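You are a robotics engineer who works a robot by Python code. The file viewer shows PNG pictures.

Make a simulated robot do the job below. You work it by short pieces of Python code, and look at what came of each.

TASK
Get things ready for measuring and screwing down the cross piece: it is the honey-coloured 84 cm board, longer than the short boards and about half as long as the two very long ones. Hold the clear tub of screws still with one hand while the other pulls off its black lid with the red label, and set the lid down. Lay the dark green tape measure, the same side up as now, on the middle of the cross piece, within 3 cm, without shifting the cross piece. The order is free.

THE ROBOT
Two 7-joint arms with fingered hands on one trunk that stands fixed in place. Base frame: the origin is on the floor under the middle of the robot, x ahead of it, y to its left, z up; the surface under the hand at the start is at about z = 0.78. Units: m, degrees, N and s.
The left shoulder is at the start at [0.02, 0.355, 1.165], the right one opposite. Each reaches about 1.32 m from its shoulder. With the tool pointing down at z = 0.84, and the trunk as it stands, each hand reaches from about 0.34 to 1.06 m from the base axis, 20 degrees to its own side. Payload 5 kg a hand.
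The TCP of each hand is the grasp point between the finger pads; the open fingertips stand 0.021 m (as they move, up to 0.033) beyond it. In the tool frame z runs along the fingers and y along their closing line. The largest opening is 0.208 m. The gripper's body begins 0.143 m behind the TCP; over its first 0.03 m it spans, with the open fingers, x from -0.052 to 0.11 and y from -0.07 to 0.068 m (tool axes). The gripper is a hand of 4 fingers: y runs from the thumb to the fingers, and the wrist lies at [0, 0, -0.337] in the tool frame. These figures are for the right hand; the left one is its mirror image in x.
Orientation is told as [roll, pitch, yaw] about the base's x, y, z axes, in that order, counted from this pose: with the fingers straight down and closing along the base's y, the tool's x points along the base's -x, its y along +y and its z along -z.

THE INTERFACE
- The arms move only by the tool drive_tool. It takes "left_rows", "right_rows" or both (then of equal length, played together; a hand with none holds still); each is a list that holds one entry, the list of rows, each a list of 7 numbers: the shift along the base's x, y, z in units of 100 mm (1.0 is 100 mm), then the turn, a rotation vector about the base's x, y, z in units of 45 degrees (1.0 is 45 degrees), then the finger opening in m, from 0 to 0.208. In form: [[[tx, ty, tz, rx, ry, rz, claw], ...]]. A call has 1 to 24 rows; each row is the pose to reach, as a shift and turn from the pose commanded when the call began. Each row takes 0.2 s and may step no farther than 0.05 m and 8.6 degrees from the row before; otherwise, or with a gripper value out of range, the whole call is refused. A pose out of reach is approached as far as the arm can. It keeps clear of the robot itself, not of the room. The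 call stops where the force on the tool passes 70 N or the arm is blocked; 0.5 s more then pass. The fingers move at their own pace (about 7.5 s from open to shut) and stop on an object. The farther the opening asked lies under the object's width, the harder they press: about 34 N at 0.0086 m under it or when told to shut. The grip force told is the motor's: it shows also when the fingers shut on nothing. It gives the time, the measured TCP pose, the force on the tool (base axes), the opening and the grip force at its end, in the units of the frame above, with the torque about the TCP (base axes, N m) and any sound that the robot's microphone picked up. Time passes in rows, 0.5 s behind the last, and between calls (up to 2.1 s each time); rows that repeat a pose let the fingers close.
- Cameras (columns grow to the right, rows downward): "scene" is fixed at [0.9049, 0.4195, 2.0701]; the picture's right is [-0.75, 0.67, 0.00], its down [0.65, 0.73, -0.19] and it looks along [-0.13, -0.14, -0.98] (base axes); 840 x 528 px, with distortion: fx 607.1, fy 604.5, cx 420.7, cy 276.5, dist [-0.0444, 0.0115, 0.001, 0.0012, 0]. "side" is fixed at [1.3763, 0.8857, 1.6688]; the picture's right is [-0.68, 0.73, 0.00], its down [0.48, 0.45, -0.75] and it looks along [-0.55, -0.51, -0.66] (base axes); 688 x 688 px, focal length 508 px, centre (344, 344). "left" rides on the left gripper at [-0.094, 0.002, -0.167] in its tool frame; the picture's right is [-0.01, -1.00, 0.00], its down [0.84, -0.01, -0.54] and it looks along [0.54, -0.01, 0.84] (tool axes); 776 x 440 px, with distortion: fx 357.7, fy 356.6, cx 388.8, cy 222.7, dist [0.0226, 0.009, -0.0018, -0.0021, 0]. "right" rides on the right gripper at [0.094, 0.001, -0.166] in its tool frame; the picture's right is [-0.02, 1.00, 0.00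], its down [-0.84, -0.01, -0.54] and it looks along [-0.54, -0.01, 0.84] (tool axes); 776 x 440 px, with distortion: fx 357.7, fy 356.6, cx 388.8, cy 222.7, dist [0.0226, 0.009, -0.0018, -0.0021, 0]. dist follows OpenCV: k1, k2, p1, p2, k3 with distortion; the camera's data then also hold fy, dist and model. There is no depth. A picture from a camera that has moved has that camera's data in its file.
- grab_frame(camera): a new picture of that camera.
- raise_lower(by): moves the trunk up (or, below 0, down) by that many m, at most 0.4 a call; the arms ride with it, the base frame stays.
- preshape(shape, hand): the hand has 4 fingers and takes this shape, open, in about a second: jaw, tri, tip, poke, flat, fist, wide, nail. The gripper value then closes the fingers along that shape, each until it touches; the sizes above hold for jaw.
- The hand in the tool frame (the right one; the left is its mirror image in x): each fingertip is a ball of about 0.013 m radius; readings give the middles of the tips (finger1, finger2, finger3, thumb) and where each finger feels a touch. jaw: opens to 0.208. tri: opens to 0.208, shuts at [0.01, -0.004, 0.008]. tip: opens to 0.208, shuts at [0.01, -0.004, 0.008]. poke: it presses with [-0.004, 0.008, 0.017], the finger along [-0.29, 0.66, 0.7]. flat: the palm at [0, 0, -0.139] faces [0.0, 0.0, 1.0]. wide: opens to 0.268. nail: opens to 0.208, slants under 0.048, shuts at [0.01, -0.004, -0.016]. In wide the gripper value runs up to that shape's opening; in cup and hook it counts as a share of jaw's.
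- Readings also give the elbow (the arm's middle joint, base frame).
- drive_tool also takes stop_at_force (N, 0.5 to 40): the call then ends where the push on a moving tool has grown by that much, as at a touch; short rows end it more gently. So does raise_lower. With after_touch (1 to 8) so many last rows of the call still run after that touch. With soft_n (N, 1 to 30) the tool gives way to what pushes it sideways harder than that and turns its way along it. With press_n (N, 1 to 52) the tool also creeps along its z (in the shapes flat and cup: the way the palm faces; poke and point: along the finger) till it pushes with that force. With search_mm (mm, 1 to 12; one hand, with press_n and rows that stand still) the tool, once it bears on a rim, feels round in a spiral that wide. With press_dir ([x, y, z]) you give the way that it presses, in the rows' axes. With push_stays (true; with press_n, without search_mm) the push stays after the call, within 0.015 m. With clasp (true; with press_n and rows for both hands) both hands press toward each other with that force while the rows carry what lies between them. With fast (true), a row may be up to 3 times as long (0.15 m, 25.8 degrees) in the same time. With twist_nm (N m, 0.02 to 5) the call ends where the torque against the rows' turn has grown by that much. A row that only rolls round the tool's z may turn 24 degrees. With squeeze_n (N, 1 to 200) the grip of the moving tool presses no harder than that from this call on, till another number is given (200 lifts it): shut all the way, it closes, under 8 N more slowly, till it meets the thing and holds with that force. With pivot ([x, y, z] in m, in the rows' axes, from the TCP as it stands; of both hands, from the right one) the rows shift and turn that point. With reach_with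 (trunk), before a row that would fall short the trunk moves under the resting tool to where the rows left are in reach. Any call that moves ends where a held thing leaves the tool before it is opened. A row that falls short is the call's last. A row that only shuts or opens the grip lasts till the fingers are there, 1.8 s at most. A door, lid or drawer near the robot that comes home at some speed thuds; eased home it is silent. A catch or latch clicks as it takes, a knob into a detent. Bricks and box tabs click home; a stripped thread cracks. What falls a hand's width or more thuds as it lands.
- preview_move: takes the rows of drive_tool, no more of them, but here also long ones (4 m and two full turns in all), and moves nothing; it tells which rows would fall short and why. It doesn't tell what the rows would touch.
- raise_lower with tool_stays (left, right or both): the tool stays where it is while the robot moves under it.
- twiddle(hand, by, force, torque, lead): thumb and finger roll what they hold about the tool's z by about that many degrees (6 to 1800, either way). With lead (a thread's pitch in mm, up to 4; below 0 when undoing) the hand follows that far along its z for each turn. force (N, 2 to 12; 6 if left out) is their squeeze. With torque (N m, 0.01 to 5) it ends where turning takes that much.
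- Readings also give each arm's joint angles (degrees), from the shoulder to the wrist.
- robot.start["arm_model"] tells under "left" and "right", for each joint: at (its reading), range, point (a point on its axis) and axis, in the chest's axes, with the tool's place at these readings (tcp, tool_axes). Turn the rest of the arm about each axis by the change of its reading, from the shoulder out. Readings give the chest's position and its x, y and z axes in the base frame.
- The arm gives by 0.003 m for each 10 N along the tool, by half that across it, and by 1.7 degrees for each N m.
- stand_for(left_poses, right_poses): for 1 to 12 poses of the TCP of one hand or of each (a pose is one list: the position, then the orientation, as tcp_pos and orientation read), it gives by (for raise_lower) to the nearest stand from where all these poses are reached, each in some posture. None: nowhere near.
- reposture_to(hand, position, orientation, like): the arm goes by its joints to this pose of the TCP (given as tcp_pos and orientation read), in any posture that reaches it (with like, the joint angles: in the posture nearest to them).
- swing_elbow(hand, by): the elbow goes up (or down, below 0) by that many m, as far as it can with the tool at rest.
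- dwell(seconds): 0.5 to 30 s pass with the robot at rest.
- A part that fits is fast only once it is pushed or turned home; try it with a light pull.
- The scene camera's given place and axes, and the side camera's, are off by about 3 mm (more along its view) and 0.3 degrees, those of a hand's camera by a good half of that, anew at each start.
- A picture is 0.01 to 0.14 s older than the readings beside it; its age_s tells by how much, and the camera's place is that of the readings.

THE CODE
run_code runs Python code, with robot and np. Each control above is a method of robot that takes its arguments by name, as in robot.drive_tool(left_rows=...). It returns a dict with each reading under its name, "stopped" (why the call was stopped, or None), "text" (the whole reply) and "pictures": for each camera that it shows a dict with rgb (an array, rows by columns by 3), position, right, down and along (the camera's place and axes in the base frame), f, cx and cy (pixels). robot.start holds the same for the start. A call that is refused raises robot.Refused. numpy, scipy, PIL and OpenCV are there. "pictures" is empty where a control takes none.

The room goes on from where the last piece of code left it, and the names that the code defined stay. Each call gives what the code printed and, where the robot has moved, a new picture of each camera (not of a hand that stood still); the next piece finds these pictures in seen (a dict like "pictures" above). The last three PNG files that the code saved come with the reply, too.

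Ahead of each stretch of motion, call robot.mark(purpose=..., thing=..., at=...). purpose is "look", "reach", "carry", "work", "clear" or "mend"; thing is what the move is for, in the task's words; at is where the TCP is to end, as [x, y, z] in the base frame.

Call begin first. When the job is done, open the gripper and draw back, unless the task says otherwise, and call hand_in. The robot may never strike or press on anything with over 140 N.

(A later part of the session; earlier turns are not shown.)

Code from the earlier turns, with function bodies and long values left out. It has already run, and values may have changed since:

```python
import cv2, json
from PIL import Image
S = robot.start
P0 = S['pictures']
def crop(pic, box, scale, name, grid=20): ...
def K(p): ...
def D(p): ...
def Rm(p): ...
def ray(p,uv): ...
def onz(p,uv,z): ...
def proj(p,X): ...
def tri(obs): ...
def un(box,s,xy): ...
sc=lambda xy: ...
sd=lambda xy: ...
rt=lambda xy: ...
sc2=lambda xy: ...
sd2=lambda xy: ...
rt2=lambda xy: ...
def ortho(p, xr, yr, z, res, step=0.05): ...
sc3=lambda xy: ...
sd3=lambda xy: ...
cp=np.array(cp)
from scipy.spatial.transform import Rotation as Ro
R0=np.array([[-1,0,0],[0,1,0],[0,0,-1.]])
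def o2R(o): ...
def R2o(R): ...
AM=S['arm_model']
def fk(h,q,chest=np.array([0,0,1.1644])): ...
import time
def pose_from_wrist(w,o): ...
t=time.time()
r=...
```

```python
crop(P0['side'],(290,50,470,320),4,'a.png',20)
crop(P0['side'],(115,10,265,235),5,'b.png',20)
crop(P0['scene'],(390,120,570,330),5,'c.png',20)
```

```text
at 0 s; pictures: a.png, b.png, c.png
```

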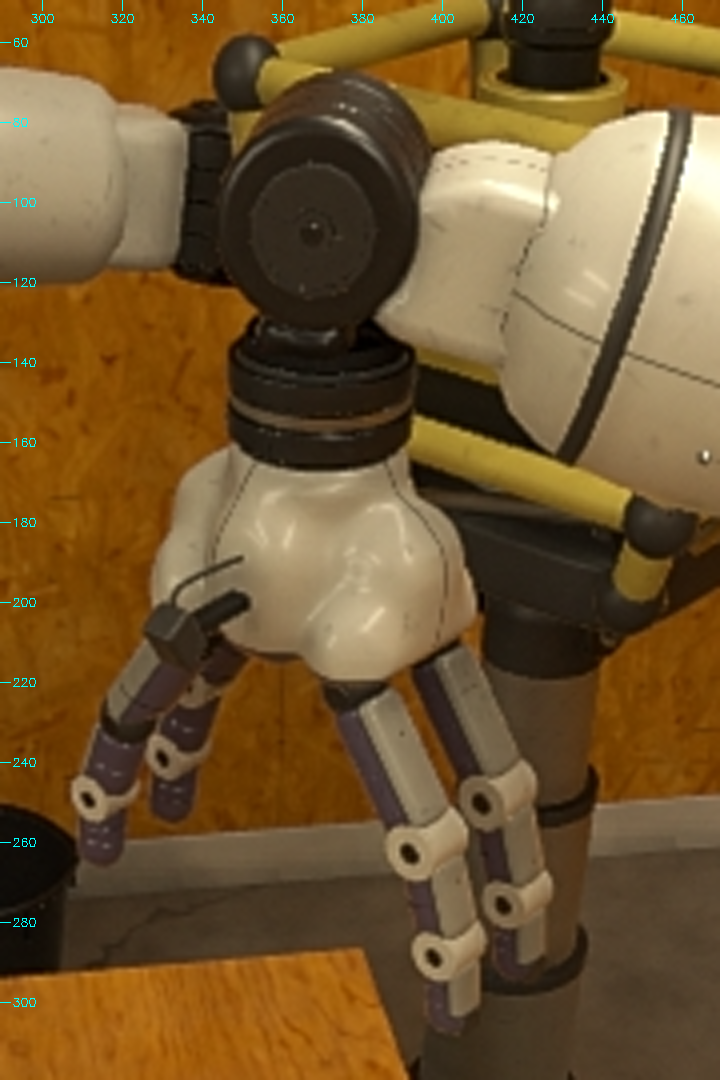

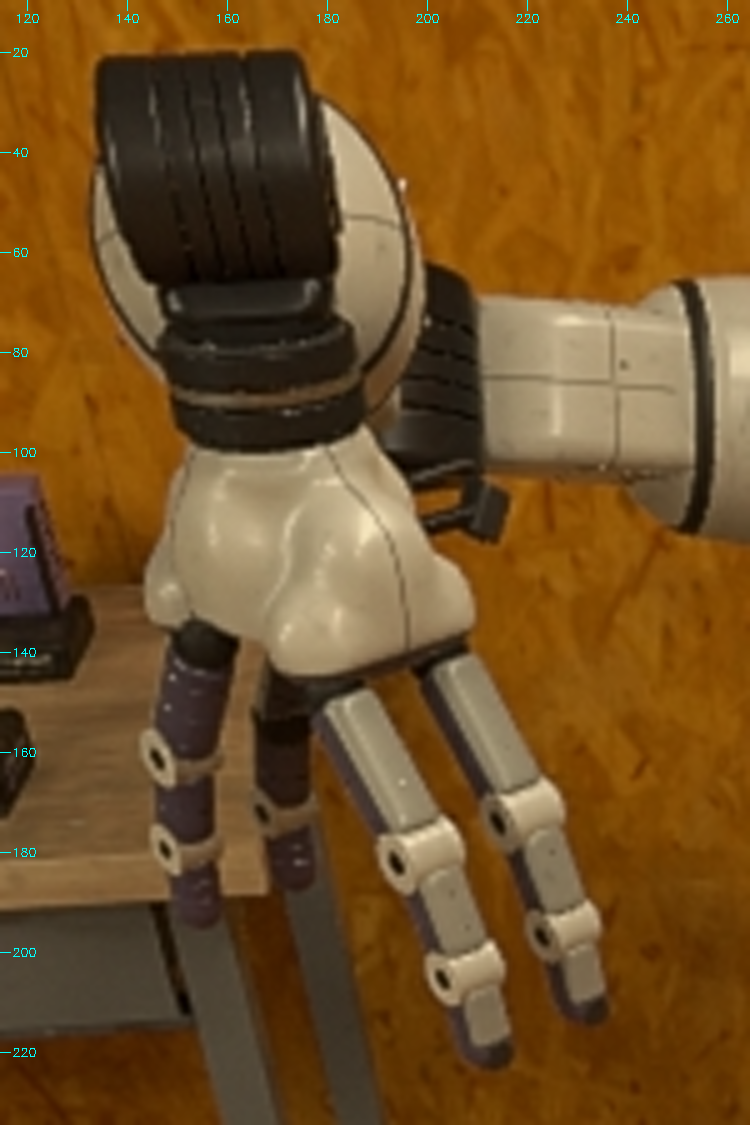

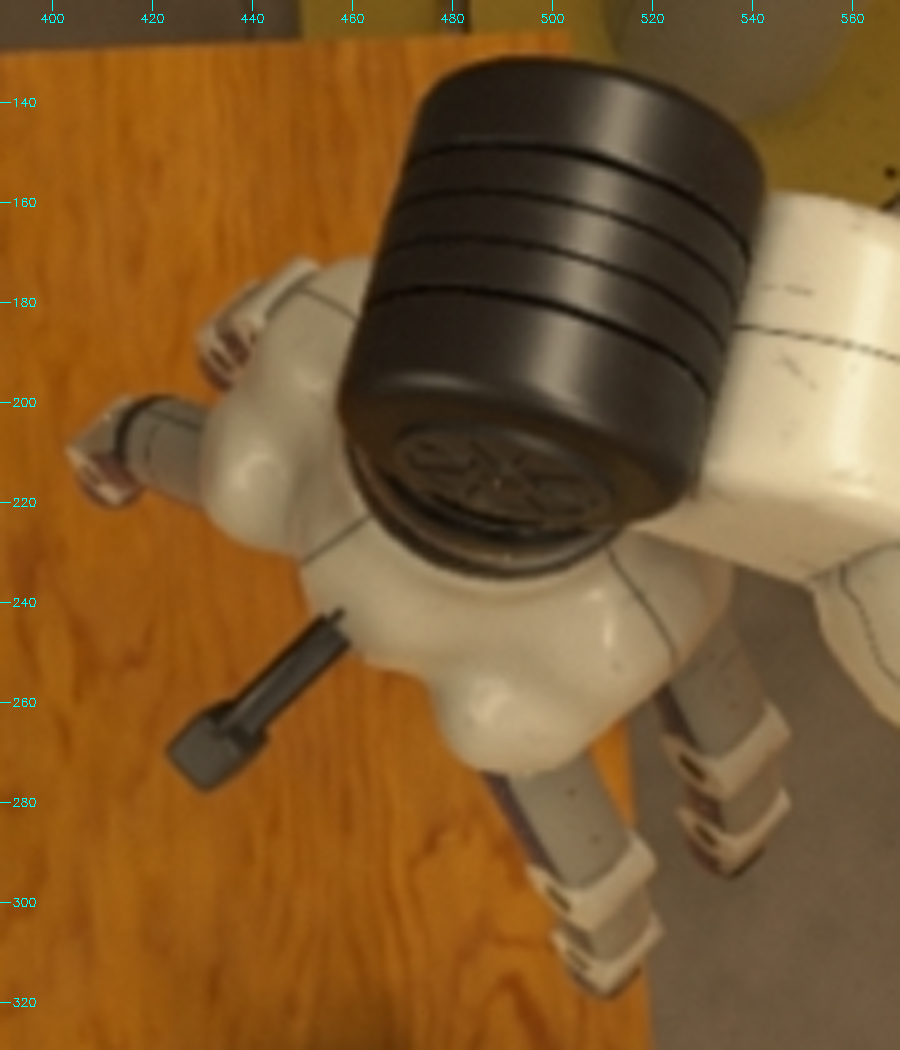

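```python
def to_tool_plane(p,uv,h,rd,xt):
    R=o2R(rd[h+'_orientation']);t=np.array(rd[h+'_tcp_pos']);o,d=ray(p,uv);o=R.T@(o-t);d=R.T@d
    return o+d*(xt-o[0])/d[0]
for xy in [(409,852),(433,957)]:
    print(to_tool_plane(P0['side'],un((290,50),4,xy),'left',S,-0.046))
for xy in [(355,690),(447,1017)]:
    print(to_tool_plane(P0['side'],un((290,50),4,xy),'left',S,-0.029))
for uv in [(49,198),(108,138),(671,147)]:
    print('cam',to_tool_plane(P0['left'],uv,'left',S,-0.046))
print(tri([(P0['left'],(49,198)),(P0['side'],un((290,50),4,(409,852)))]))
# feature matches on the table through orthophotos
def orth_raw(p,xr,yr,z,res):
    xs=np.arange(xr[1],xr[0],-res); ys=np.arange(yr[1],yr[0],-res)
    Xg,Yg=np.meshgrid(xs,ys,indexing='ij')
    uv=proj(p,np.stack([Xg.ravel(),Yg.ravel(),np.full(Xg.size,z)],1)).astype(np.float32)
    return cv2.remap(p['rgb'],uv[:,0].reshape(Xg.shape),uv[:,1].reshape(Xg.shape),cv2.INTER_CUBIC)
def hp(im):
    g=im[...,0].astype(np.float32)+im[...,1]; g=np.log(g+10); return cv2.GaussianBlur(g,(0,0),1.5)-cv2.GaussianBlur(g,(0,0),8)
def match(pa,pb,x,y,z=0.78,h=0.035,s=0.02,res=0.001):
    A=hp(orth_raw(pa,(x-h-s,x+h+s),(y-h-s,y+h+s),z,res));B=hp(orth_raw(pb,(x-h-s,x+h+s),(y-h-s,y+h+s),z,res))
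    n=int(round(s/res));T=A[n:-n,n:-n]; c=cv2.matchTemplate(B,T,cv2.TM_CCOEFF_NORMED); i,j=np.unravel_index(c.argmax(),c.shape)
    if min(i,j)<1 or i>=c.shape[0]-1 or j>=c.shape[1]-1: return None
    di=0.5*(c[i-1,j]-c[i+1,j])/(c[i-1,j]-2*c[i,j]+c[i+1,j]);dj=0.5*(c[i,j-1]-c[i,j+1])/(c[i,j-1]-2*c[i,j]+c[i,j+1])
    return c.max(),-(i+di-n)*res,-(j+dj-n)*res
M=[]
for a,b in [('scene','side'),('scene','right'),('scene','left'),('side','left'),('side','right'),('right','left')]:
    n=0
    for x in np.arange(0.45,1.4,0.06):
        for y in np.arange(-0.35,0.5,0.06):
            ok=True
            for k in (a,b):
                u=proj(P0[k],[x,y,0.78])[0];H,W=P0[k]['rgb'].shape[:2]
                if not(20<u[0]<W-20 and 20<u[1]<H-20): ok=False
            if not ok: continue
            m=match(P0[a],P0[b],x,y)
            if m and m[0]>0.8:
                M.append((a,b,x,y,m[1],m[2],m[0]));n+=1
    d=np.array([m[4:6] for m in M if m[0]==a and m[1]==b])
    print(a,b,n,np.median(d,0) if n else None, d.std(0) if n else None)
```

```text
[-0.046   0.0929 -0.0762]
[-0.046   0.1111 -0.0249]
[-0.029   0.045  -0.1361]
[-0.029   0.1113  0.0205]
cam [-0.046   0.0853 -0.0852]
cam [-0.046   0.0994 -0.0412]
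cam [-0.046  -0.1011 -0.0418]
(array([0.7157, 0.3989, 1.1571]), [[3.5, -6.7], [0.7, -0.8]])
scene side 71 [0.0018 0.008 ] [0.0023 0.0022]
scene right 13 [-0.0046  0.0063] [0.0012 0.0012]
scene left 6 [-0.0072  0.0073] [0.0014 0.0004]
side left 23 [-0.0082 -0.0006] [0.0005 0.0004]
side right 9 [-0.007  -0.0021] [0.0005 0.0003]
right left 0 None None
at 0 s; pictures: none, as the robot has not moved
```

```python
from scipy.optimize import least_squares
cams=['scene','side','left','right']
tracks=[] # (obs list, ontable)
for a,b,x,y,dx,dy,c in M:
    tracks.append(([(a,proj(P0[a],[x,y,0.78])[0]),(b,proj(P0[b],[x+dx,y+dy,0.78])[0])],True))
labobs=[[('scene',sc(a)),('side',sd(b)),('right',rt(c))] for a,b,c in [((198,297),(214,226),(139,597)),((564,165),(582,129),(322,269)),((698,547),(682,344),(745,432)),((324,686),(295,456),(515,719)),((160,345),(175,253),(153,640)),((263,667),(236,450),(461,739))]]
tapeobs=[[('scene',sc2(a)),('side',sd2(b)),('right',rt2(c))] for a,b,c in [((417,515),(428,423),(528,560)),((143,590),(108,512),(320,697)),((385,190),(460,152),(280,437))]]
cpobs=[[('scene',sc3(a)),('side',sd3(b))] for a,b in [((64,399),(60,367)),((88,539),(68,493)),((1380,236),(1343,130)),((1340,103),(1269,50)),((634,48),(633,91)),((766,37),(745,74)),((740,147),(739,150)),((1056,244),(1049,161)),((572,405),(600,328))]]
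for o in labobs+tapeobs+cpobs: tracks.append((o,False))
def corr(p,x):
    q=dict(p);R=Rm(p);R2=R@Ro.from_rotvec(x[3:6]).as_matrix();q['position']=np.array(p['position'])+R@x[:3]
    q['right'],q['down'],q['along']=R2.T;return q
nrm=[[(k,np.append(cv2.undistortPoints(np.array([[uv]],float),K(P0[k]),D(P0[k]))[0,0],1)) for k,uv in o] for o,_ in tracks]
def res(x):
    C={k:corr(P0[k],x[6*i:6*i+6]) for i,k in enumerate(cams)};RR={k:Rm(C[k]) for k in cams};r=[]
    for (o,tb),nn in zip(tracks,nrm):
        A=np.zeros((3,3));b=np.zeros(3)
        for k,n in nn:
            d=RR[k]@n;d/=np.linalg.norm(d);Mx=np.eye(3)-np.outer(d,d);A+=Mx;b+=Mx@C[k]['position']
        if tb: A[2,2]+=1e4;b[2]+=1e4*x[24]
        X=np.linalg.solve(A,b)
        for k,n in nn:
            c=RR[k].T@(X-C[k]['position']);r+=list((c[:2]/c[2]-n[:2])*C[k]['f']/0.3)
    for i,k in enumerate(cams):
        s=1 if i<2 else 0.55
        r+=list(x[6*i:6*i+3]/(np.array([.003,.003,.005])*s))+list(x[6*i+3:6*i+6]/(np.radians(.25)*s))
    r.append((x[24]-0.78)/0.004)
    return np.array(r)
x0=np.zeros(25);x0[24]=0.78
sol=least_squares(res,x0,loss='soft_l1',f_scale=2,x_scale=0.003)
CX={k:sol.x[6*i:6*i+6] for i,k in enumerate(cams)};ZT=sol.x[24]
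for k in cams: print(k,CX[k][:3],np.degrees(CX[k][3:]))
print('table',ZT,'rms',np.sqrt(np.mean(sol.fun**2)))
def fix(pics): return {k:corr(v,CX[k]) for k,v in pics.items()}
C0=fix(P0)
for name,O in [('lab',labobs),('tape',tapeobs),('cp',cpobs)]:
    for o in O: print(name,tri([(C0[k],uv) for k,uv in o]))
lab=np.array([tri([(C0[k],uv) for k,uv in o])[0] for o in labobs[:4]]);print(lab.mean(0))
```

```text
scene [-0.0014 -0.0001 -0.0032] [-0.0431  0.4238 -0.2291]
side [ 0.0007 -0.0014  0.0007] [ 0.0743  0.1617 -0.0472]
left [ 0.0003 -0.0004  0.0003] [ 0.0467 -0.0016  0.1046]
right [ 0.0006 -0.0002 -0.0004] [ 0.0154 -0.0499 -0.1355]
table 0.7783215731481998 rms 1.05033267346602
lab (array([ 0.9619, -0.1882,  0.9058]), [[-0.2, 0.1], [0.2, 0.0], [-0.1, 0.1]])
lab (array([ 0.8384, -0.1421,  0.9065]), [[0.2, -0.2], [-0.3, 0.1], [0.2, 0.0]])
lab (array([ 0.8899, -0.0067,  0.9074]), [[-0.3, -0.2], [0.2, 0.1], [0.2, 0.1]])
lab (array([ 1.0127, -0.0524,  0.9065]), [[-0.4, -0.3], [0.0, 0.2], [0.5, -0.1]])
lab (array([ 0.9809, -0.1826,  0.9065]), [[0.2, -0.2], [0.1, 0.2], [-0.2, 0.5]])
lab (array([ 1.0238, -0.0702,  0.9063]), [[-0.0, -0.0], [0.1, 0.1], [-0.1, 0.2]])
tape (array([1.2952, 0.1508, 0.8279]), [[0.1, 0.2], [0.1, -0.1], [-0.2, 0.1]])
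tape (array([1.3416, 0.1265, 0.826 ]), [[-0.1, -0.5], [-0.2, 0.4], [0.3, 0.2]])
tape (array([1.2642, 0.099 , 0.8258]), [[-0.1, -0.1], [-0.1, 0.1], [0.1, -0.0]])
cp (array([1.227 , 0.2832, 0.8911]), [[0.0, 0.0], [-0.0, 0.0]])
cp (array([1.268 , 0.3594, 0.8935]), [[0.1, 0.0], [-0.2, 0.0]])
cp (array([0.534 , 0.7621, 0.8958]), [[-0.3, -0.1], [0.3, -0.0]])
cp (array([0.4893, 0.6878, 0.8894]), [[0.4, 0.1], [-0.3, 0.0]])
cp (array([0.8068, 0.3534, 0.8528]), [[0.4, 0.1], [-0.4, 0.0]])
cp (array([0.7371, 0.4051, 0.8544]), [[-0.6, -0.0], [0.5, -0.0]])
cp (array([0.7986, 0.4489, 0.8543]), [[0.1, 0.0], [-0.1, -0.0]])
cp (array([0.6923, 0.6279, 0.8925]), [[0.3, 0.1], [-0.3, 0.0]])
cp (array([0.9896, 0.4973, 0.8886]), [[0.0, 0.0], [-0.0, 0.0]])
[ 0.9257 -0.0974  0.9066]
at 0 s; pictures: none, as the robot has not moved
```

```python
TC=lab.mean(0); d=(lab[0]-lab[1])+(lab[3]-lab[2]); e=(lab[2]-lab[1])+(lab[3]-lab[0])
TYAW=0.5*(np.degrees(np.arctan2(d[1],d[0]))+np.degrees(np.arctan2(e[1],e[0]))-90);print(TC,TYAW)
def rrect(c,yaw,a,b,r,z,n=8):
    pts=[]
    for i,(sx,sy) in enumerate([(1,1),(-1,1),(-1,-1),(1,-1)]):
        for t in np.linspace(i*90,i*90+90,n): pts.append([sx*(a-r)+r*np.cos(np.radians(t)),sy*(b-r)+r*np.sin(np.radians(t)),0])
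    pts=Ro.from_euler('z',yaw,degrees=True).apply(pts)+[c[0],c[1],z];return pts
def overlay(pic,box,scale,curves,name,gamma=0.7):
    x0,y0,x1,y1=box
    im=cv2.resize(np.ascontiguousarray(pic['rgb'][y0:y1,x0:x1]),None,fx=scale,fy=scale,interpolation=cv2.INTER_CUBIC)
    im=(255*(im/255.)**gamma).astype(np.uint8)
    cols=[(0,255,255),(0,255,0),(255,0,255),(80,120,255),(255,255,255)]
    for i,c in enumerate(curves):
        uv=(proj(pic,c)-[x0,y0]+0.5)*scale
        cv2.polylines(im,[np.round(uv).astype(np.int32)],True,cols[i%5],1,cv2.LINE_AA)
    Image.fromarray(im).save(name)
cur=[rrect(TC,TYAW,0.099,0.083,0.018,0.908),rrect(TC,TYAW,0.099,0.083,0.018,0.890),rrect(TC,TYAW,0.088,0.072,0.018,0.779)]
overlay(C0['scene'],(165,135,325,285),6,cur,'a.png');overlay(C0['side'],(110,270,240,390),7,cur,'b.png');overlay(C0['right'],(370,120,600,335),4,cur,'c.png')
```

```text
[ 0.9257 -0.0974  0.9066] -20.562337498658593
at 0 s; pictures: a.png, b.png, c.png
```

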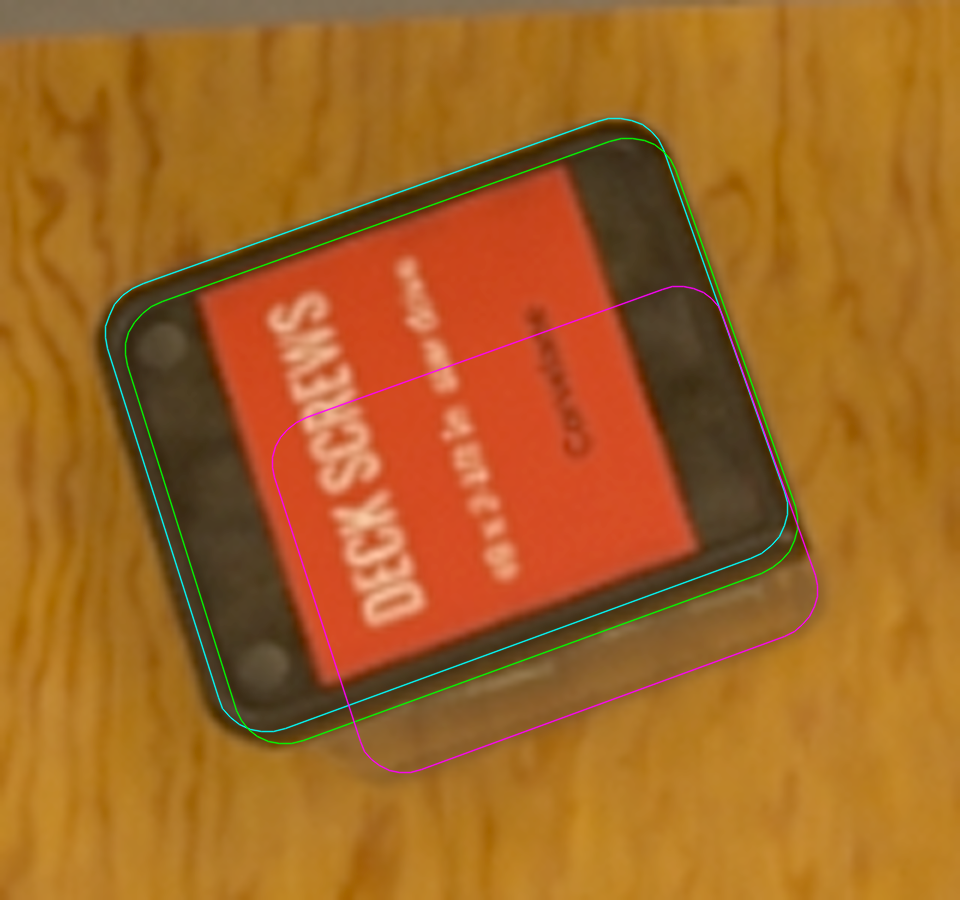

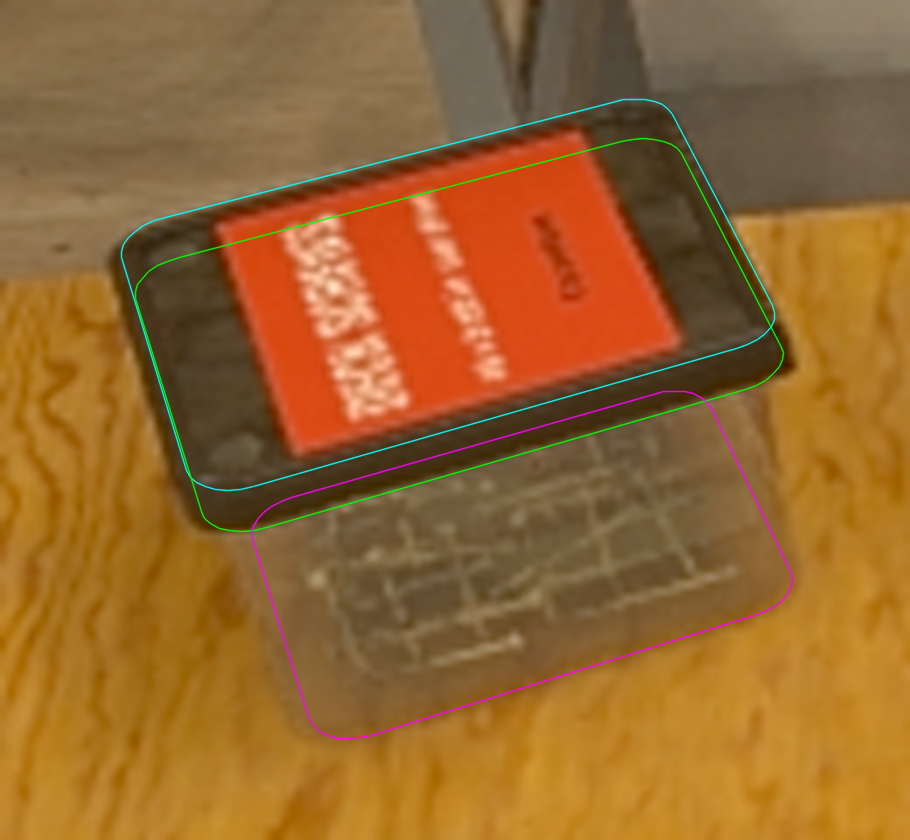

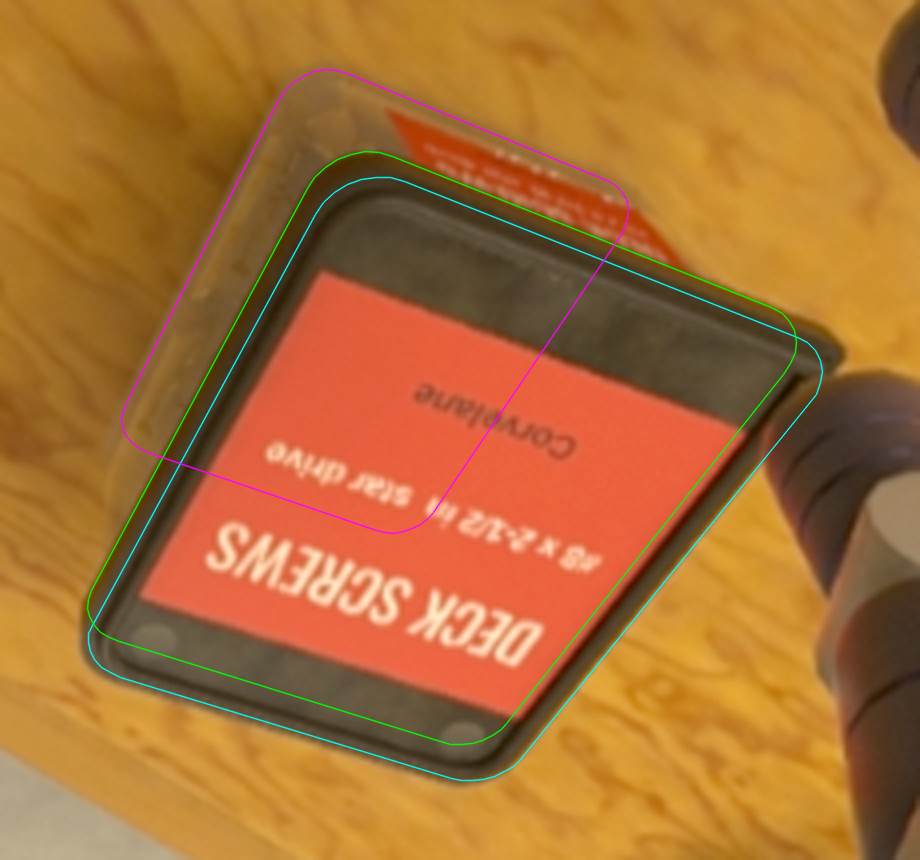

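```python
def byat(w,dirv):
    z=np.array(dirv)/np.linalg.norm(dirv); y=np.array([0,1.,0]); y=y-z*(y@z); y/=np.linalg.norm(y); R=np.stack([np.cross(y,z),y,z],1)
    return robot.stand_for(left_poses=[list(np.array(w)+z*0.337)+list(R2o(R))])['by']
B={}
for lev in [0,-0.1,-0.2,-0.3,-0.4]:
    pts=[]
    for el,az in [(-20,0),(-50,0),(-25,70),(-60,70)]:
        d=np.array([np.cos(np.radians(el))*np.cos(np.radians(az)),np.cos(np.radians(el))*np.sin(np.radians(az)),np.sin(np.radians(el))])
        c=np.array([0.02,0.355,1.165+lev]);lo,hi=0.85,1.12
        for _ in range(8):
            m=(lo+hi)/2;b=byat(c+d*m,d)
            if b is not None and b>=lev-1e-3: lo=m
            else: hi=m
        pts.append(c+d*(lo+hi)/2)
    pts=np.array(pts);B[lev]=pts
    s=least_squares(lambda x:np.linalg.norm(pts-[x[0],0.355,x[1]],axis=1)-x[2],[0.02,1.165+lev,0.94]);print(lev,s.x,s.fun)
```

```text
0 [0.02   1.165  0.8505] [0. 0. 0. 0.]
-0.1 [0.02   1.065  0.8505] [0. 0. 0. 0.]
-0.2 [0.02   0.965  0.8505] [0. 0. 0. 0.]
-0.3 [0.02   0.865  0.8505] [0. 0. 0. 0.]
-0.4 [0.023 0.767 0.851] [ 0.0006 -0.0008 -0.0005  0.0008]
at 0 s; pictures: scene, side
```

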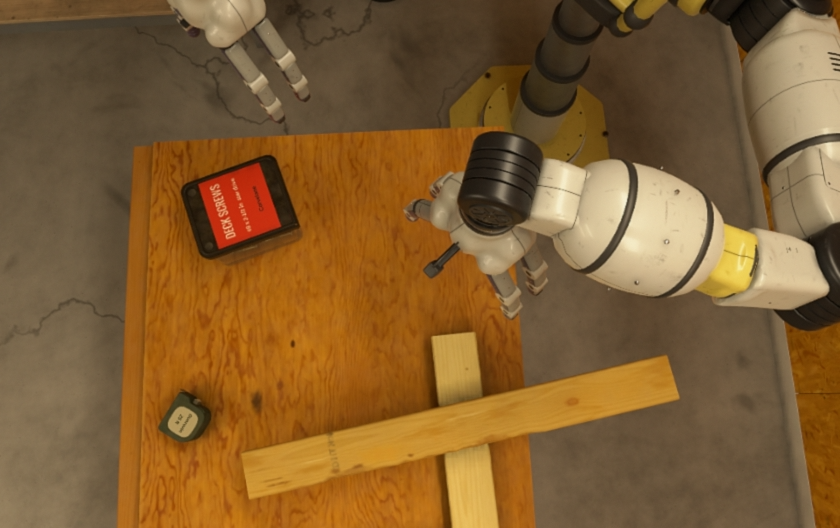

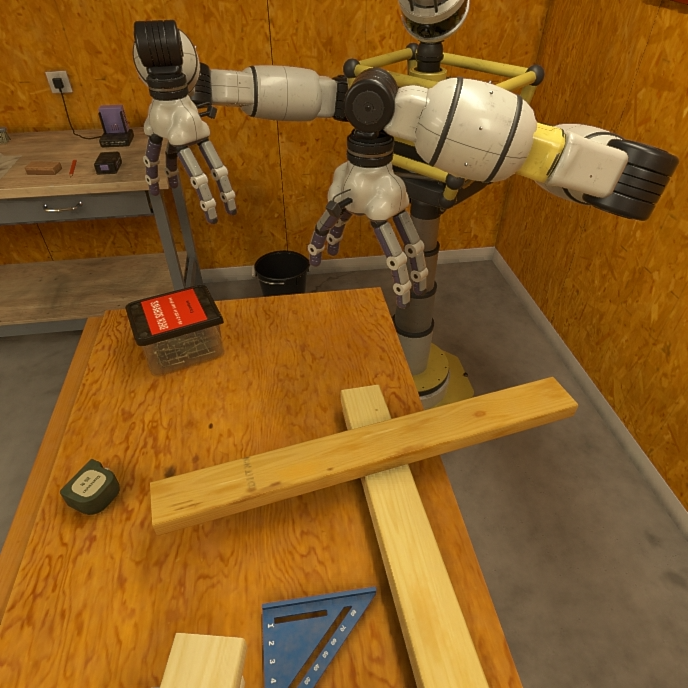

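```python
for z in [1.165,1.05,0.97,0.93]:
    print(z,[(x,robot.stand_for(left_poses=[pose_from_wrist([x,0.355,z],[0,-60,0])])['by']) for x in [0.7,0.8,0.85,0.88,0.9,0.92,0.93,0.94,0.95,0.96,0.97,0.98]])
def row(p0,R_0,p,R,g):
    return list((np.array(p)-p0)*10)+list(np.degrees(Ro.from_matrix(R@R_0.T).as_rotvec())/45)+[g]
p0=np.array(S['left_tcp_pos']);Rl=o2R(S['left_orientation'])
for x in [1.22,1.25,1.26,1.27,1.28,1.29]:
    r=robot.preview_move(left_rows=[[row(p0,Rl,[x,0.15,0.835],o2R([0,-75,-9]),0.12)]]);print(x,np.linalg.norm(np.array([x,0.15,0.835])-0.337*o2R([0,-75,-9])[:,2]-[0.02,0.355,1.165]),{k:v for k,v in r.items() if k!='pictures'})
```

```text
1.165 [(0.7, 0.0), (0.8, 0.0), (0.85, 0.0), (0.88, 0.0), (0.9, 0.0), (0.92, 0.0), (0.93, 0.0), (0.94, 0.0), (0.95, 0.0), (0.96, None), (0.97, None), (0.98, None)]
1.05 [(0.7, 0.0), (0.8, 0.0), (0.85, -0.1), (0.88, -0.1), (0.9, -0.1), (0.92, -0.1), (0.93, -0.1), (0.94, -0.1), (0.95, -0.1), (0.96, -0.2), (0.97, None), (0.98, None)]
0.97 [(0.7, 0.0), (0.8, -0.1), (0.85, -0.4), (0.88, -0.4), (0.9, -0.4), (0.92, -0.4), (0.93, -0.4), (0.94, -0.4), (0.95, -0.4), (0.96, -0.4), (0.97, -0.4), (0.98, -0.4)]
0.93 [(0.7, 0.0), (0.8, -0.1), (0.85, -0.4), (0.88, -0.4), (0.9, -0.5), (0.92, -0.5), (0.93, -0.5), (0.94, -0.5), (0.95, -0.5), (0.96, -0.5), (0.97, -0.5), (0.98, -0.5)]
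1.22 0.9243521938788557 {'stopped': None, 'text': 'left hand would fall short: row 1 (row 1: joint 5 at its end (1 is at the shoulder); short by 0.047 m and 6.0 degrees; another posture of the arm reaches the last pose; with reach_with the robot looks for a place from which the rows are in reach)\nleft fingertips at the last pose, as now bent (base frame): [[1.253, 0.263, 0.86], [1.238, 0.265, 0.804], [1.201, 0.034, 0.805], [1.216, 0.032, 0.861]]', 'left hand would fall short': 'row 1 (row 1: joint 5 at its end (1 is at the shoulder); short by 0.047 m and 6.0 degrees; another posture of the arm reaches the last pose; with reach_with the robot looks for a place from which the rows are in reach)', 'left fingertips at the last pose, as now bent (base frame)': [[1.253, 0.263, 0.86], [1.238, 0.265, 0.804], [1.201, 0.034, 0.805], [1.216, 0.032, 0.861]]}
1.25 0.9529094486831966 {'stopped': None, 'text': 'left hand would fall short: row 1 (row 1: joint 5 at its end (1 is at the shoulder); short by 0.042 m and 5.0 degrees; another posture of the arm reaches the last pose; with reach_with the robot looks for a place from which the rows are in reach)\nleft fingertips at the last pose, as now bent (base frame): [[1.283, 0.263, 0.86], [1.268, 0.265, 0.804], [1.231, 0.034, 0.805], [1.246, 0.032, 0.861]]', 'left hand would fall short': 'row 1 (row 1: joint 5 at its end (1 is at the shoulder); short by 0.042 m and 5.0 degrees; another posture of the arm reaches the last pose; with reach_with the robot looks for a place from which the rows are in reach)', 'left fingertips at the last pose, as now bent (base frame)': [[1.283, 0.263, 0.86], [1.268, 0.265, 0.804], [1.231, 0.034, 0.805], [1.246, 0.032, 0.861]]}
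1.26 0.9624480403689682 {'stopped': None, 'text': 'left hand would fall short: row 1 (row 1: joint 5 at its end (1 is at the shoulder); short by 0.035 m and 4.0 degrees; another posture of the arm reaches the last pose; with reach_with the robot looks for a place from which the rows are in reach)\nleft fingertips at the last pose, as now bent (base frame): [[1.293, 0.263, 0.86], [1.278, 0.265, 0.804], [1.241, 0.034, 0.805], [1.256, 0.032, 0.861]]', 'left hand would fall short': 'row 1 (row 1: joint 5 at its end (1 is at the shoulder); short by 0.035 m and 4.0 degrees; another posture of the arm reaches the last pose; with reach_with the robot looks for a place from which the rows are in reach)', 'left fingertips at the last pose, as now bent (base frame)': [[1.293, 0.263, 0.86], [1.278, 0.265, 0.804], [1.241, 0.034, 0.805], [1.256, 0.032, 0.861]]}
1.27 0.9719959071057966 {'stopped': None, 'text': 'left hand would fall short: row 1 (row 1: joint 5 at its end (1 is at the shoulder); short by 0.03 m and 4.0 degrees; another posture of the arm reaches the last pose; with reach_with the robot looks for a place from which the rows are in reach)\nleft fingertips at the last pose, as now bent (base frame): [[1.303, 0.263, 0.86], [1.288, 0.265, 0.804], [1.251, 0.034, 0.805], [1.266, 0.032, 0.861]]', 'left hand would fall short': 'row 1 (row 1: joint 5 at its end (1 is at the shoulder); short by 0.03 m and 4.0 degrees; another posture of the arm reaches the last pose; with reach_with the robot looks for a place from which the rows are in reach)', 'left fingertips at the last pose, as now bent (base frame)': [[1.303, 0.263, 0.86], [1.288, 0.265, 0.804], [1.251, 0.034, 0.805], [1.266, 0.032, 0.861]]}
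1.28 0.9815527782298687 {'stopped': None, 'text': 'left hand would fall short: row 1 (row 1: joint 5 at its end (1 is at the shoulder); short by 0.021 m and 3.0 degrees; another posture of the arm reaches the last pose; with reach_with the robot looks for a place from which the rows are in reach)\nleft fingertips at the last pose, as now bent (base frame): [[1.313, 0.263, 0.86], [1.298, 0.265, 0.804], [1.261, 0.034, 0.805], [1.276, 0.032, 0.861]]', 'left hand would fall short': 'row 1 (row 1: joint 5 at its end (1 is at the shoulder); short by 0.021 m and 3.0 degrees; another posture of the arm reaches the last pose; with reach_with the robot looks for a place from which the rows are in reach)', 'left fingertips at the last pose, as now bent (base frame)': [[1.313, 0.263, 0.86], [1.298, 0.265, 0.804], [1.261, 0.034, 0.805], [1.276, 0.032, 0.861]]}
1.29 0.9911183932664792 {'stopped': None, 'text': 'left hand would fall short: row 1 (row 1: the arm is stretched; short by 0.008 m and 1.0 degrees; the last pose is in reach with the trunk moved by -0.05 m; with reach_with the robot looks for a place from which the rows are in reach)\nleft fingertips at the last pose, as now bent (base frame): [[1.323, 0.263, 0.86], [1.308, 0.265, 0.804], [1.271, 0.034, 0.805], [1.286, 0.032, 0.861]]', 'left hand would fall short': 'row 1 (row 1: the arm is stretched; short by 0.008 m and 1.0 degrees; the last pose is in reach with the trunk moved by -0.05 m; with reach_with the robot looks for a place from which the rows are in reach)', 'left fingertips at the last pose, as now bent (base frame)': [[1.323, 0.263, 0.86], [1.308, 0.265, 0.804], [1.271, 0.034, 0.805], [1.286, 0.032, 0.861]]}
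at 0 s; pictures: scene, side
```

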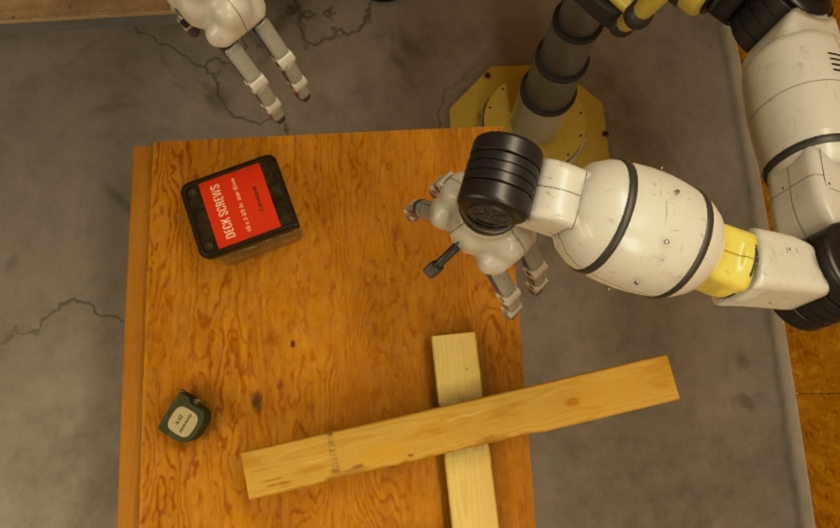

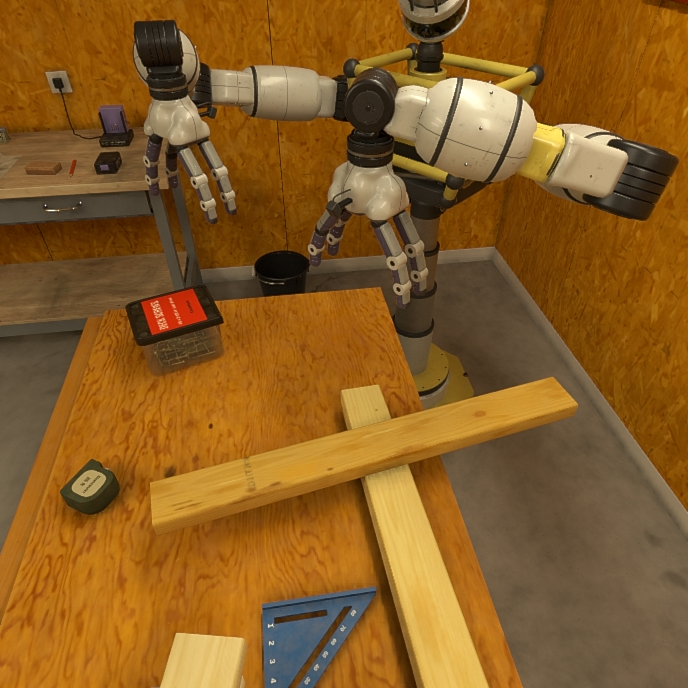

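```python
def swivel(h,o):
    s,e,w=o[1],o[3],o[5];n=(w-s)/np.linalg.norm(w-s);up=np.array([0,0,1.])-n*n[2];up/=np.linalg.norm(up);out=np.cross(up,n)*(1 if h=='left' else -1)
    v=e-s;return np.degrees(np.arctan2(v@up,v@out))
def ik(h,p,R,sw,q0,chest=np.array([0,0,1.1644])):
    def f(q):
        t,Rr,o=fk(h,q,chest);r=list((t-p)*100)+list(Ro.from_matrix(Rr@R.T).as_rotvec()*30)
        if sw is None: r+=list((np.array(q)-q0)*0.002)
        else: r.append((swivel(h,o)-sw)*0.05)
        return r
    s=least_squares(f,q0);t,Rr,o=fk(h,s.x,chest);return s.x,np.linalg.norm(t-p),o
qL=np.array(AM['left']['at']);print(swivel('left',fk('left',qL)[2]),swivel('right',fk('right',AM['right']['at'])[2]))
np.set_printoptions(precision=3,suppress=True,linewidth=160)
for name,p,o,ch in [('tub',[0.858,-0.072,0.832],[0,-80,-20.6],[0,0,1.1644]),('pre',[0.74,-0.028,0.85],[0,-80,-20.6],[0,0,1.1644]),('tape',[1.287,0.149,0.836],[0,-72,0],[0.008,0,1.0]),('place',[0.875,0.52,0.95],[0,-72,10],[0.008,0,1.0])]:
    for sw in [-30,0,20,45,70,90]:
        q,e,oo=ik('left',np.array(p),o2R(o),sw,np.array([80,25,-80,60,-120,40,0.]),np.array(ch));print(name,sw,q.round(0),round(e,4),oo[3],oo[5])
```

```text
-0.30087315482022364 -12.03248345517525
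tub -30 [  49.   20.  -75.  103. -200.   57.  -16.] 0.0 [0.401 0.492 0.852] [0.547 0.045 0.891]
tub 0 [  73.   20. -103.  103. -195.   65.   11.] 0.0 [0.488 0.496 1.016] [0.547 0.045 0.891]
tub 20 [  88.   15. -120.  103. -190.   68.   28.] 0.0 [0.52  0.452 1.128] [0.547 0.045 0.891]
tub 45 [ 103.    2. -139.  103. -183.   71.   49.] 0.0 [0.524 0.353 1.247] [0.547 0.045 0.891]
tub 70 [ 113.  -13. -155.  103. -175.   70.   71.] 0.0 [0.487 0.223 1.323] [0.547 0.045 0.891]
tub 90 [ 118.  -27. -166.  103. -170.   68.   88.] 0.0 [0.432 0.112 1.343] [0.547 0.045 0.891]
pre -30 [  46.   27.  -77.  121. -203.   68.  -16.] 0.0 [0.363 0.551 0.841] [0.429 0.089 0.909]
pre 0 [  74.   26. -106.  121. -197.   77.   10.] 0.0 [0.472 0.545 1.02 ] [0.429 0.089 0.909]
pre 20 [  90.   19. -124.  121. -192.   82.   28.] 0.0 [0.513 0.49  1.143] [0.429 0.089 0.909]
pre 45 [ 106.    5. -141.  121. -183.   85.   50.] 0.0 [0.519 0.373 1.274] [0.429 0.089 0.909]
pre 70 [ 117.  -13. -154.  121. -174.   84.   72.] 0.0 [0.475 0.225 1.358] [0.429 0.089 0.909]
pre 90 [ 124.  -28. -162.  121. -168.   81.   90.] 0.0 [0.408 0.102 1.38 ] [0.429 0.089 0.909]
tape -30 [  79.    1.  -62.   32. -168.   35.  -38.] 0.0 [0.532 0.332 0.919] [0.966 0.149 0.94 ]
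tape 0 [  87.    3.  -91.   32. -152.   32.  -24.] 0.0 [0.538 0.344 0.969] [0.966 0.149 0.94 ]
tape 20 [  92.    2. -110.   32. -141.   29.  -14.] 0.0 [0.539 0.338 1.003] [0.966 0.149 0.94 ]
tape 45 [  97.   -2. -134.   32. -127.   24.   -3.] 0.0 [0.536 0.315 1.039] [0.966 0.149 0.94 ]
tape 70 [ 101.   -7. -158.   32. -112.   17.    7.] 0.0 [0.53  0.28  1.062] [0.966 0.149 0.94 ]
tape 90 [ 102.  -12. -177.   32.  -98.   12.   13.] 0.0 [0.523 0.247 1.068] [0.966 0.149 0.94 ]
place -30 [  49.   56.  -32.  121. -158.   76.  -38.] 0.0 [0.277 0.767 0.828] [0.559 0.464 1.054]
place 0 [  99.   69.  -93.  121. -154.   65.  -12.] 0.0 [0.246 0.816 1.031] [0.559 0.464 1.054]
place 20 [ 135.   61. -137.  121. -154.   57.    7.] 0.0 [0.237 0.79  1.169] [0.559 0.464 1.054]
place 45 [ 151.   43. -164.  121. -159.   48.   33.] 0.0 [0.242 0.694 1.318] [0.559 0.464 1.054]
place 70 [ 155.   22. -180.  121. -170.   42.   64.] 0.0 [0.263 0.546 1.412] [0.559 0.464 1.054]
place 90 [ 153.    5. -190.  121. -182.   41.   91.] 0.0 [0.288 0.409 1.436] [0.559 0.464 1.054]
at 0 s; pictures: none, as the robot has not moved
```

```python
a=ortho(C0['scene'],(1.22,1.38),(0.07,0.23),0.826,0.0002,0.01);b=ortho(C0['side'],(1.22,1.38),(0.07,0.23),0.826,0.0002,0.01)
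Image.fromarray(a).save('a.png');Image.fromarray(b).save('b.png')
Image.fromarray(ortho(C0['scene'],(0.45,1.35),(0.0,0.85),0.892,0.001,0.05)).save('c.png')
CP=np.array([onz(C0['scene'],o[0][1],0.892) for o in cpobs[:4]]);CP2=np.array([onz(C0['side'],o[1][1],0.892) for o in cpobs[:4]]);print(CP,CP.mean(0),CP2.mean(0))
```

```text
[[1.227 0.283 0.892]
 [1.269 0.359 0.892]
 [0.533 0.764 0.892]
 [0.491 0.687 0.892]] [0.88  0.523 0.892] [0.879 0.523 0.892]
at 0 s; pictures: a.png, b.png, c.png
```

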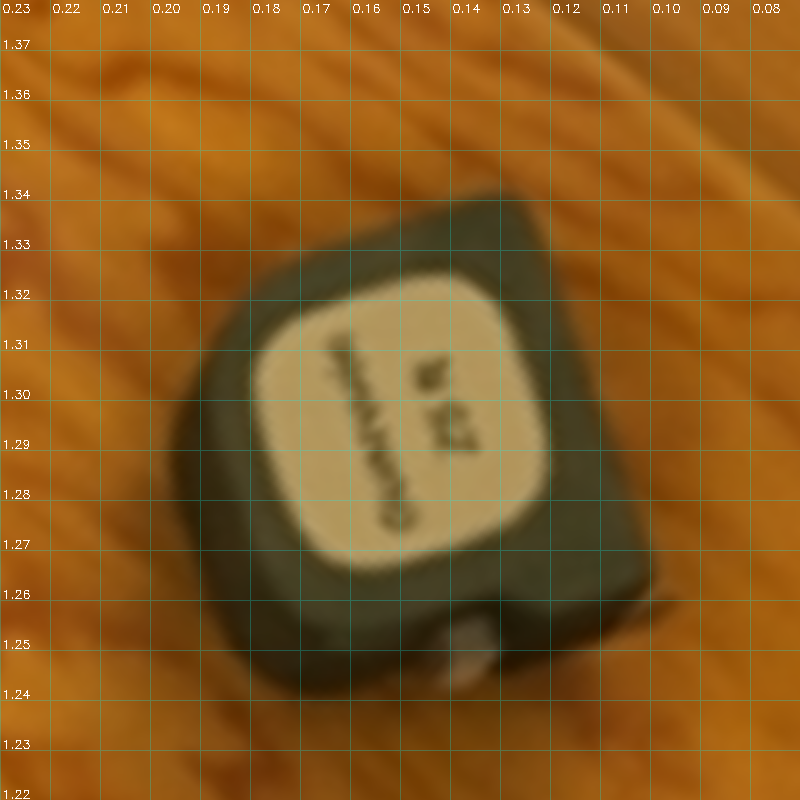

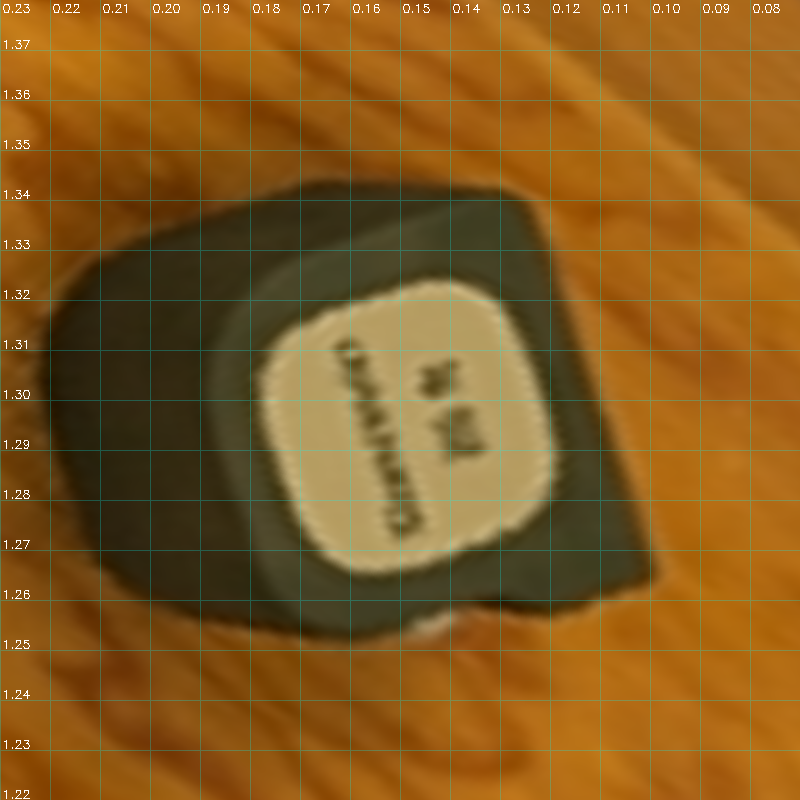

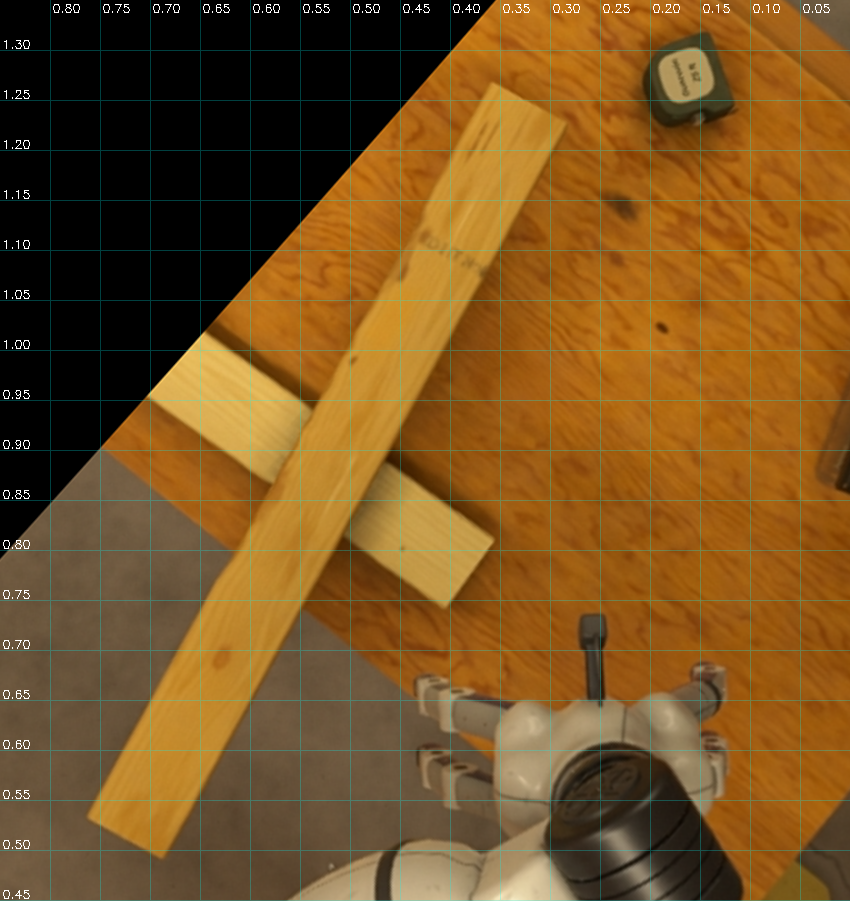

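```python
from scipy.spatial.transform import Slerp
from scipy.interpolate import PchipInterpolator, CubicSpline
cmd={h:[np.array(S[h+'_tcp_pos']),o2R(S[h+'_orientation']),0.208] for h in ['left','right']}
last=S
def ease(n):
    v=np.minimum(np.minimum(np.arange(1,n+1),np.arange(n,0,-1)),max(1,min(4,n//3+1))).astype(float);return np.cumsum(v)/v.sum()
def plan(h,wps,n,knots=None):
    # wps: list of (pos, orientation)
    p0,Rs,_=cmd[h];Ps=np.array([p0]+[w[0] for w in wps],float)
    rv=np.array([np.zeros(3)]+[Ro.from_matrix(o2R(w[1])@Rs.T).as_rotvec() for w in wps])
    if knots is None:
        d=np.maximum(np.linalg.norm(np.diff(Ps,axis=0),axis=1)/0.05,np.degrees(np.linalg.norm(np.diff(rv,axis=0),axis=1))/8.6)+1e-6
        knots=np.r_[0,np.cumsum(d)]/d.sum()
    f=PchipInterpolator(knots,np.c_[Ps,rv]);X=f(ease(n))
    return [(x[:3],Ro.from_rotvec(x[3:]).as_matrix()@Rs) for x in X]
def mkrows(h,poses,g):
    p0,Rs,_=cmd[h];gs=g if hasattr(g,'__len__') else [g]*len(poses)
    return [[float(v) for v in row(p0,Rs,p,R,gg)] for (p,R),gg in zip(poses,gs)]
def steps(rows):
    a=np.vstack([np.zeros(7),rows]);return round(np.linalg.norm(np.diff(a[:,:3],axis=0),axis=1).max()*0.1,4),round(np.linalg.norm(np.diff(a[:,3:6],axis=0),axis=1).max()*45,1)
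def sim(h,poses,sw,ch=None,every=3,q=None):
    q=np.array(last[h+'_joint angles'] if q is None else q,float);ch=np.array(last['chest position'] if ch is None else ch)
    for i,(p,R) in enumerate(poses):
        q,e,oo=ik(h,p,R,sw,q,ch)
        if i%every==0 or i==len(poses)-1: print(i,p,q.round(0),round(e,4),'elb',oo[3],'wr',oo[5],round(swivel(h,oo)))
    return q
TAPE=np.array([1.294,0.147,0.807]); oT=[0,-74,4]
tipL=np.array([0.029,0,0.019])   # lower finger pair of the left hand
pT=TAPE-o2R(oT)@tipL; print('grasp tcp',pT,'wrist',pT-0.337*o2R(oT)[:,2])
pA=pT+[-0.012,0,0.15+0.04]
poses=plan('left',[(pA,oT)],20);rows=mkrows('left',poses,0.125);print(steps(rows))
sim('left',poses,0);print();sim('left',poses,None)
print(robot.preview_move(left_rows=[rows])['text'])
r2=rows+mkrows('left',[(pT+[0,0,0.17],o2R(oT)),(pT+[0,0,0.15],o2R(oT))],0.125)
print(robot.preview_move(left_rows=[r2])['text'])
```

```text
grasp tcp [1.284 0.146 0.84 ] wrist [0.961 0.124 0.933]
(np.float64(0.0363), np.float64(4.4))
0 [0.685 0.302 1.08 ] [109.  42. -88.  97. -74. 103. -30.] 0.0 elb [0.402 0.666 1.3  ] wr [0.679 0.302 1.417] 0
3 [0.764 0.281 1.073] [108.  38. -87.  94. -85.  97. -32.] 0.0 elb [0.423 0.642 1.293] wr [0.701 0.278 1.404] 0
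6 [0.869 0.253 1.064] [104.  34. -87.  89. -99.  89. -32.] 0.0 elb [0.449 0.61  1.276] wr [0.733 0.245 1.372] 0
9 [0.974 0.225 1.055] [ 100.   29.  -87.   83. -113.   79.  -31.] 0.0 elb [0.475 0.572 1.25 ] wr [0.772 0.213 1.325] 0
12 [1.079 0.198 1.046] [  96.   23.  -88.   74. -128.   68.  -28.] 0.0 elb [0.5   0.523 1.216] wr [0.821 0.181 1.263] 0
15 [1.184 0.17  1.038] [  92.   15.  -90.   59. -144.   54.  -24.] 0.0 elb [0.522 0.451 1.178] wr [0.884 0.149 1.19 ] 0
18 [1.263 0.149 1.031] [  88.    5.  -91.   38. -156.   40.  -18.] 0.0 elb [0.531 0.358 1.146] wr [0.942 0.126 1.13 ] 0
19 [1.272 0.146 1.03 ] [  88.    3.  -91.   35. -157.   38.  -17.] 0.0 elb [0.531 0.342 1.143] wr [0.949 0.124 1.123] 0

0 [0.685 0.302 1.08 ] [109.  42. -88.  97. -75. 103. -30.] 0.0 elb [0.403 0.666 1.299] wr [0.679 0.302 1.417] 0
3 [0.764 0.281 1.073] [109.  38. -89.  94. -84.  96. -32.] 0.0 elb [0.421 0.643 1.299] wr [0.701 0.278 1.404] 1
6 [0.869 0.253 1.064] [107.  34. -91.  89. -97.  86. -32.] 0.0 elb [0.444 0.61  1.292] wr [0.733 0.245 1.372] 3
9 [0.974 0.225 1.055] [ 104.   29.  -93.   83. -110.   76.  -30.] 0.0 elb [0.469 0.572 1.276] wr [0.772 0.213 1.325] 5
12 [1.079 0.198 1.046] [ 101.   23.  -96.   74. -124.   64.  -25.] 0.0 elb [0.496 0.522 1.25 ] wr [0.821 0.181 1.263] 7
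15 [1.184 0.17  1.038] [  96.   15.  -99.   59. -139.   51.  -19.] 0.0 elb [0.52  0.449 1.21 ] wr [0.884 0.149 1.19 ] 9
18 [1.263 0.149 1.031] [  91.    4. -100.   38. -151.   39.  -13.] 0.0 elb [0.531 0.356 1.168] wr [0.942 0.126 1.13 ] 10
19 [1.272 0.146 1.03 ] [  91.    2. -100.   35. -152.   37.  -13.] 0.0 elb [0.531 0.34  1.162] wr [0.949 0.124 1.123] 10
every row is in reach
left fingertips at the last pose, as now bent (base frame): [[1.279, 0.264, 1.055], [1.263, 0.262, 1.0], [1.279, 0.029, 1.0], [1.295, 0.03, 1.055]]
every row is in reach
left fingertips at the last pose, as now bent (base frame): [[1.291, 0.264, 1.015], [1.275, 0.262, 0.96], [1.291, 0.029, 0.96], [1.307, 0.03, 1.015]]
at 0 s; pictures: scene, side
```

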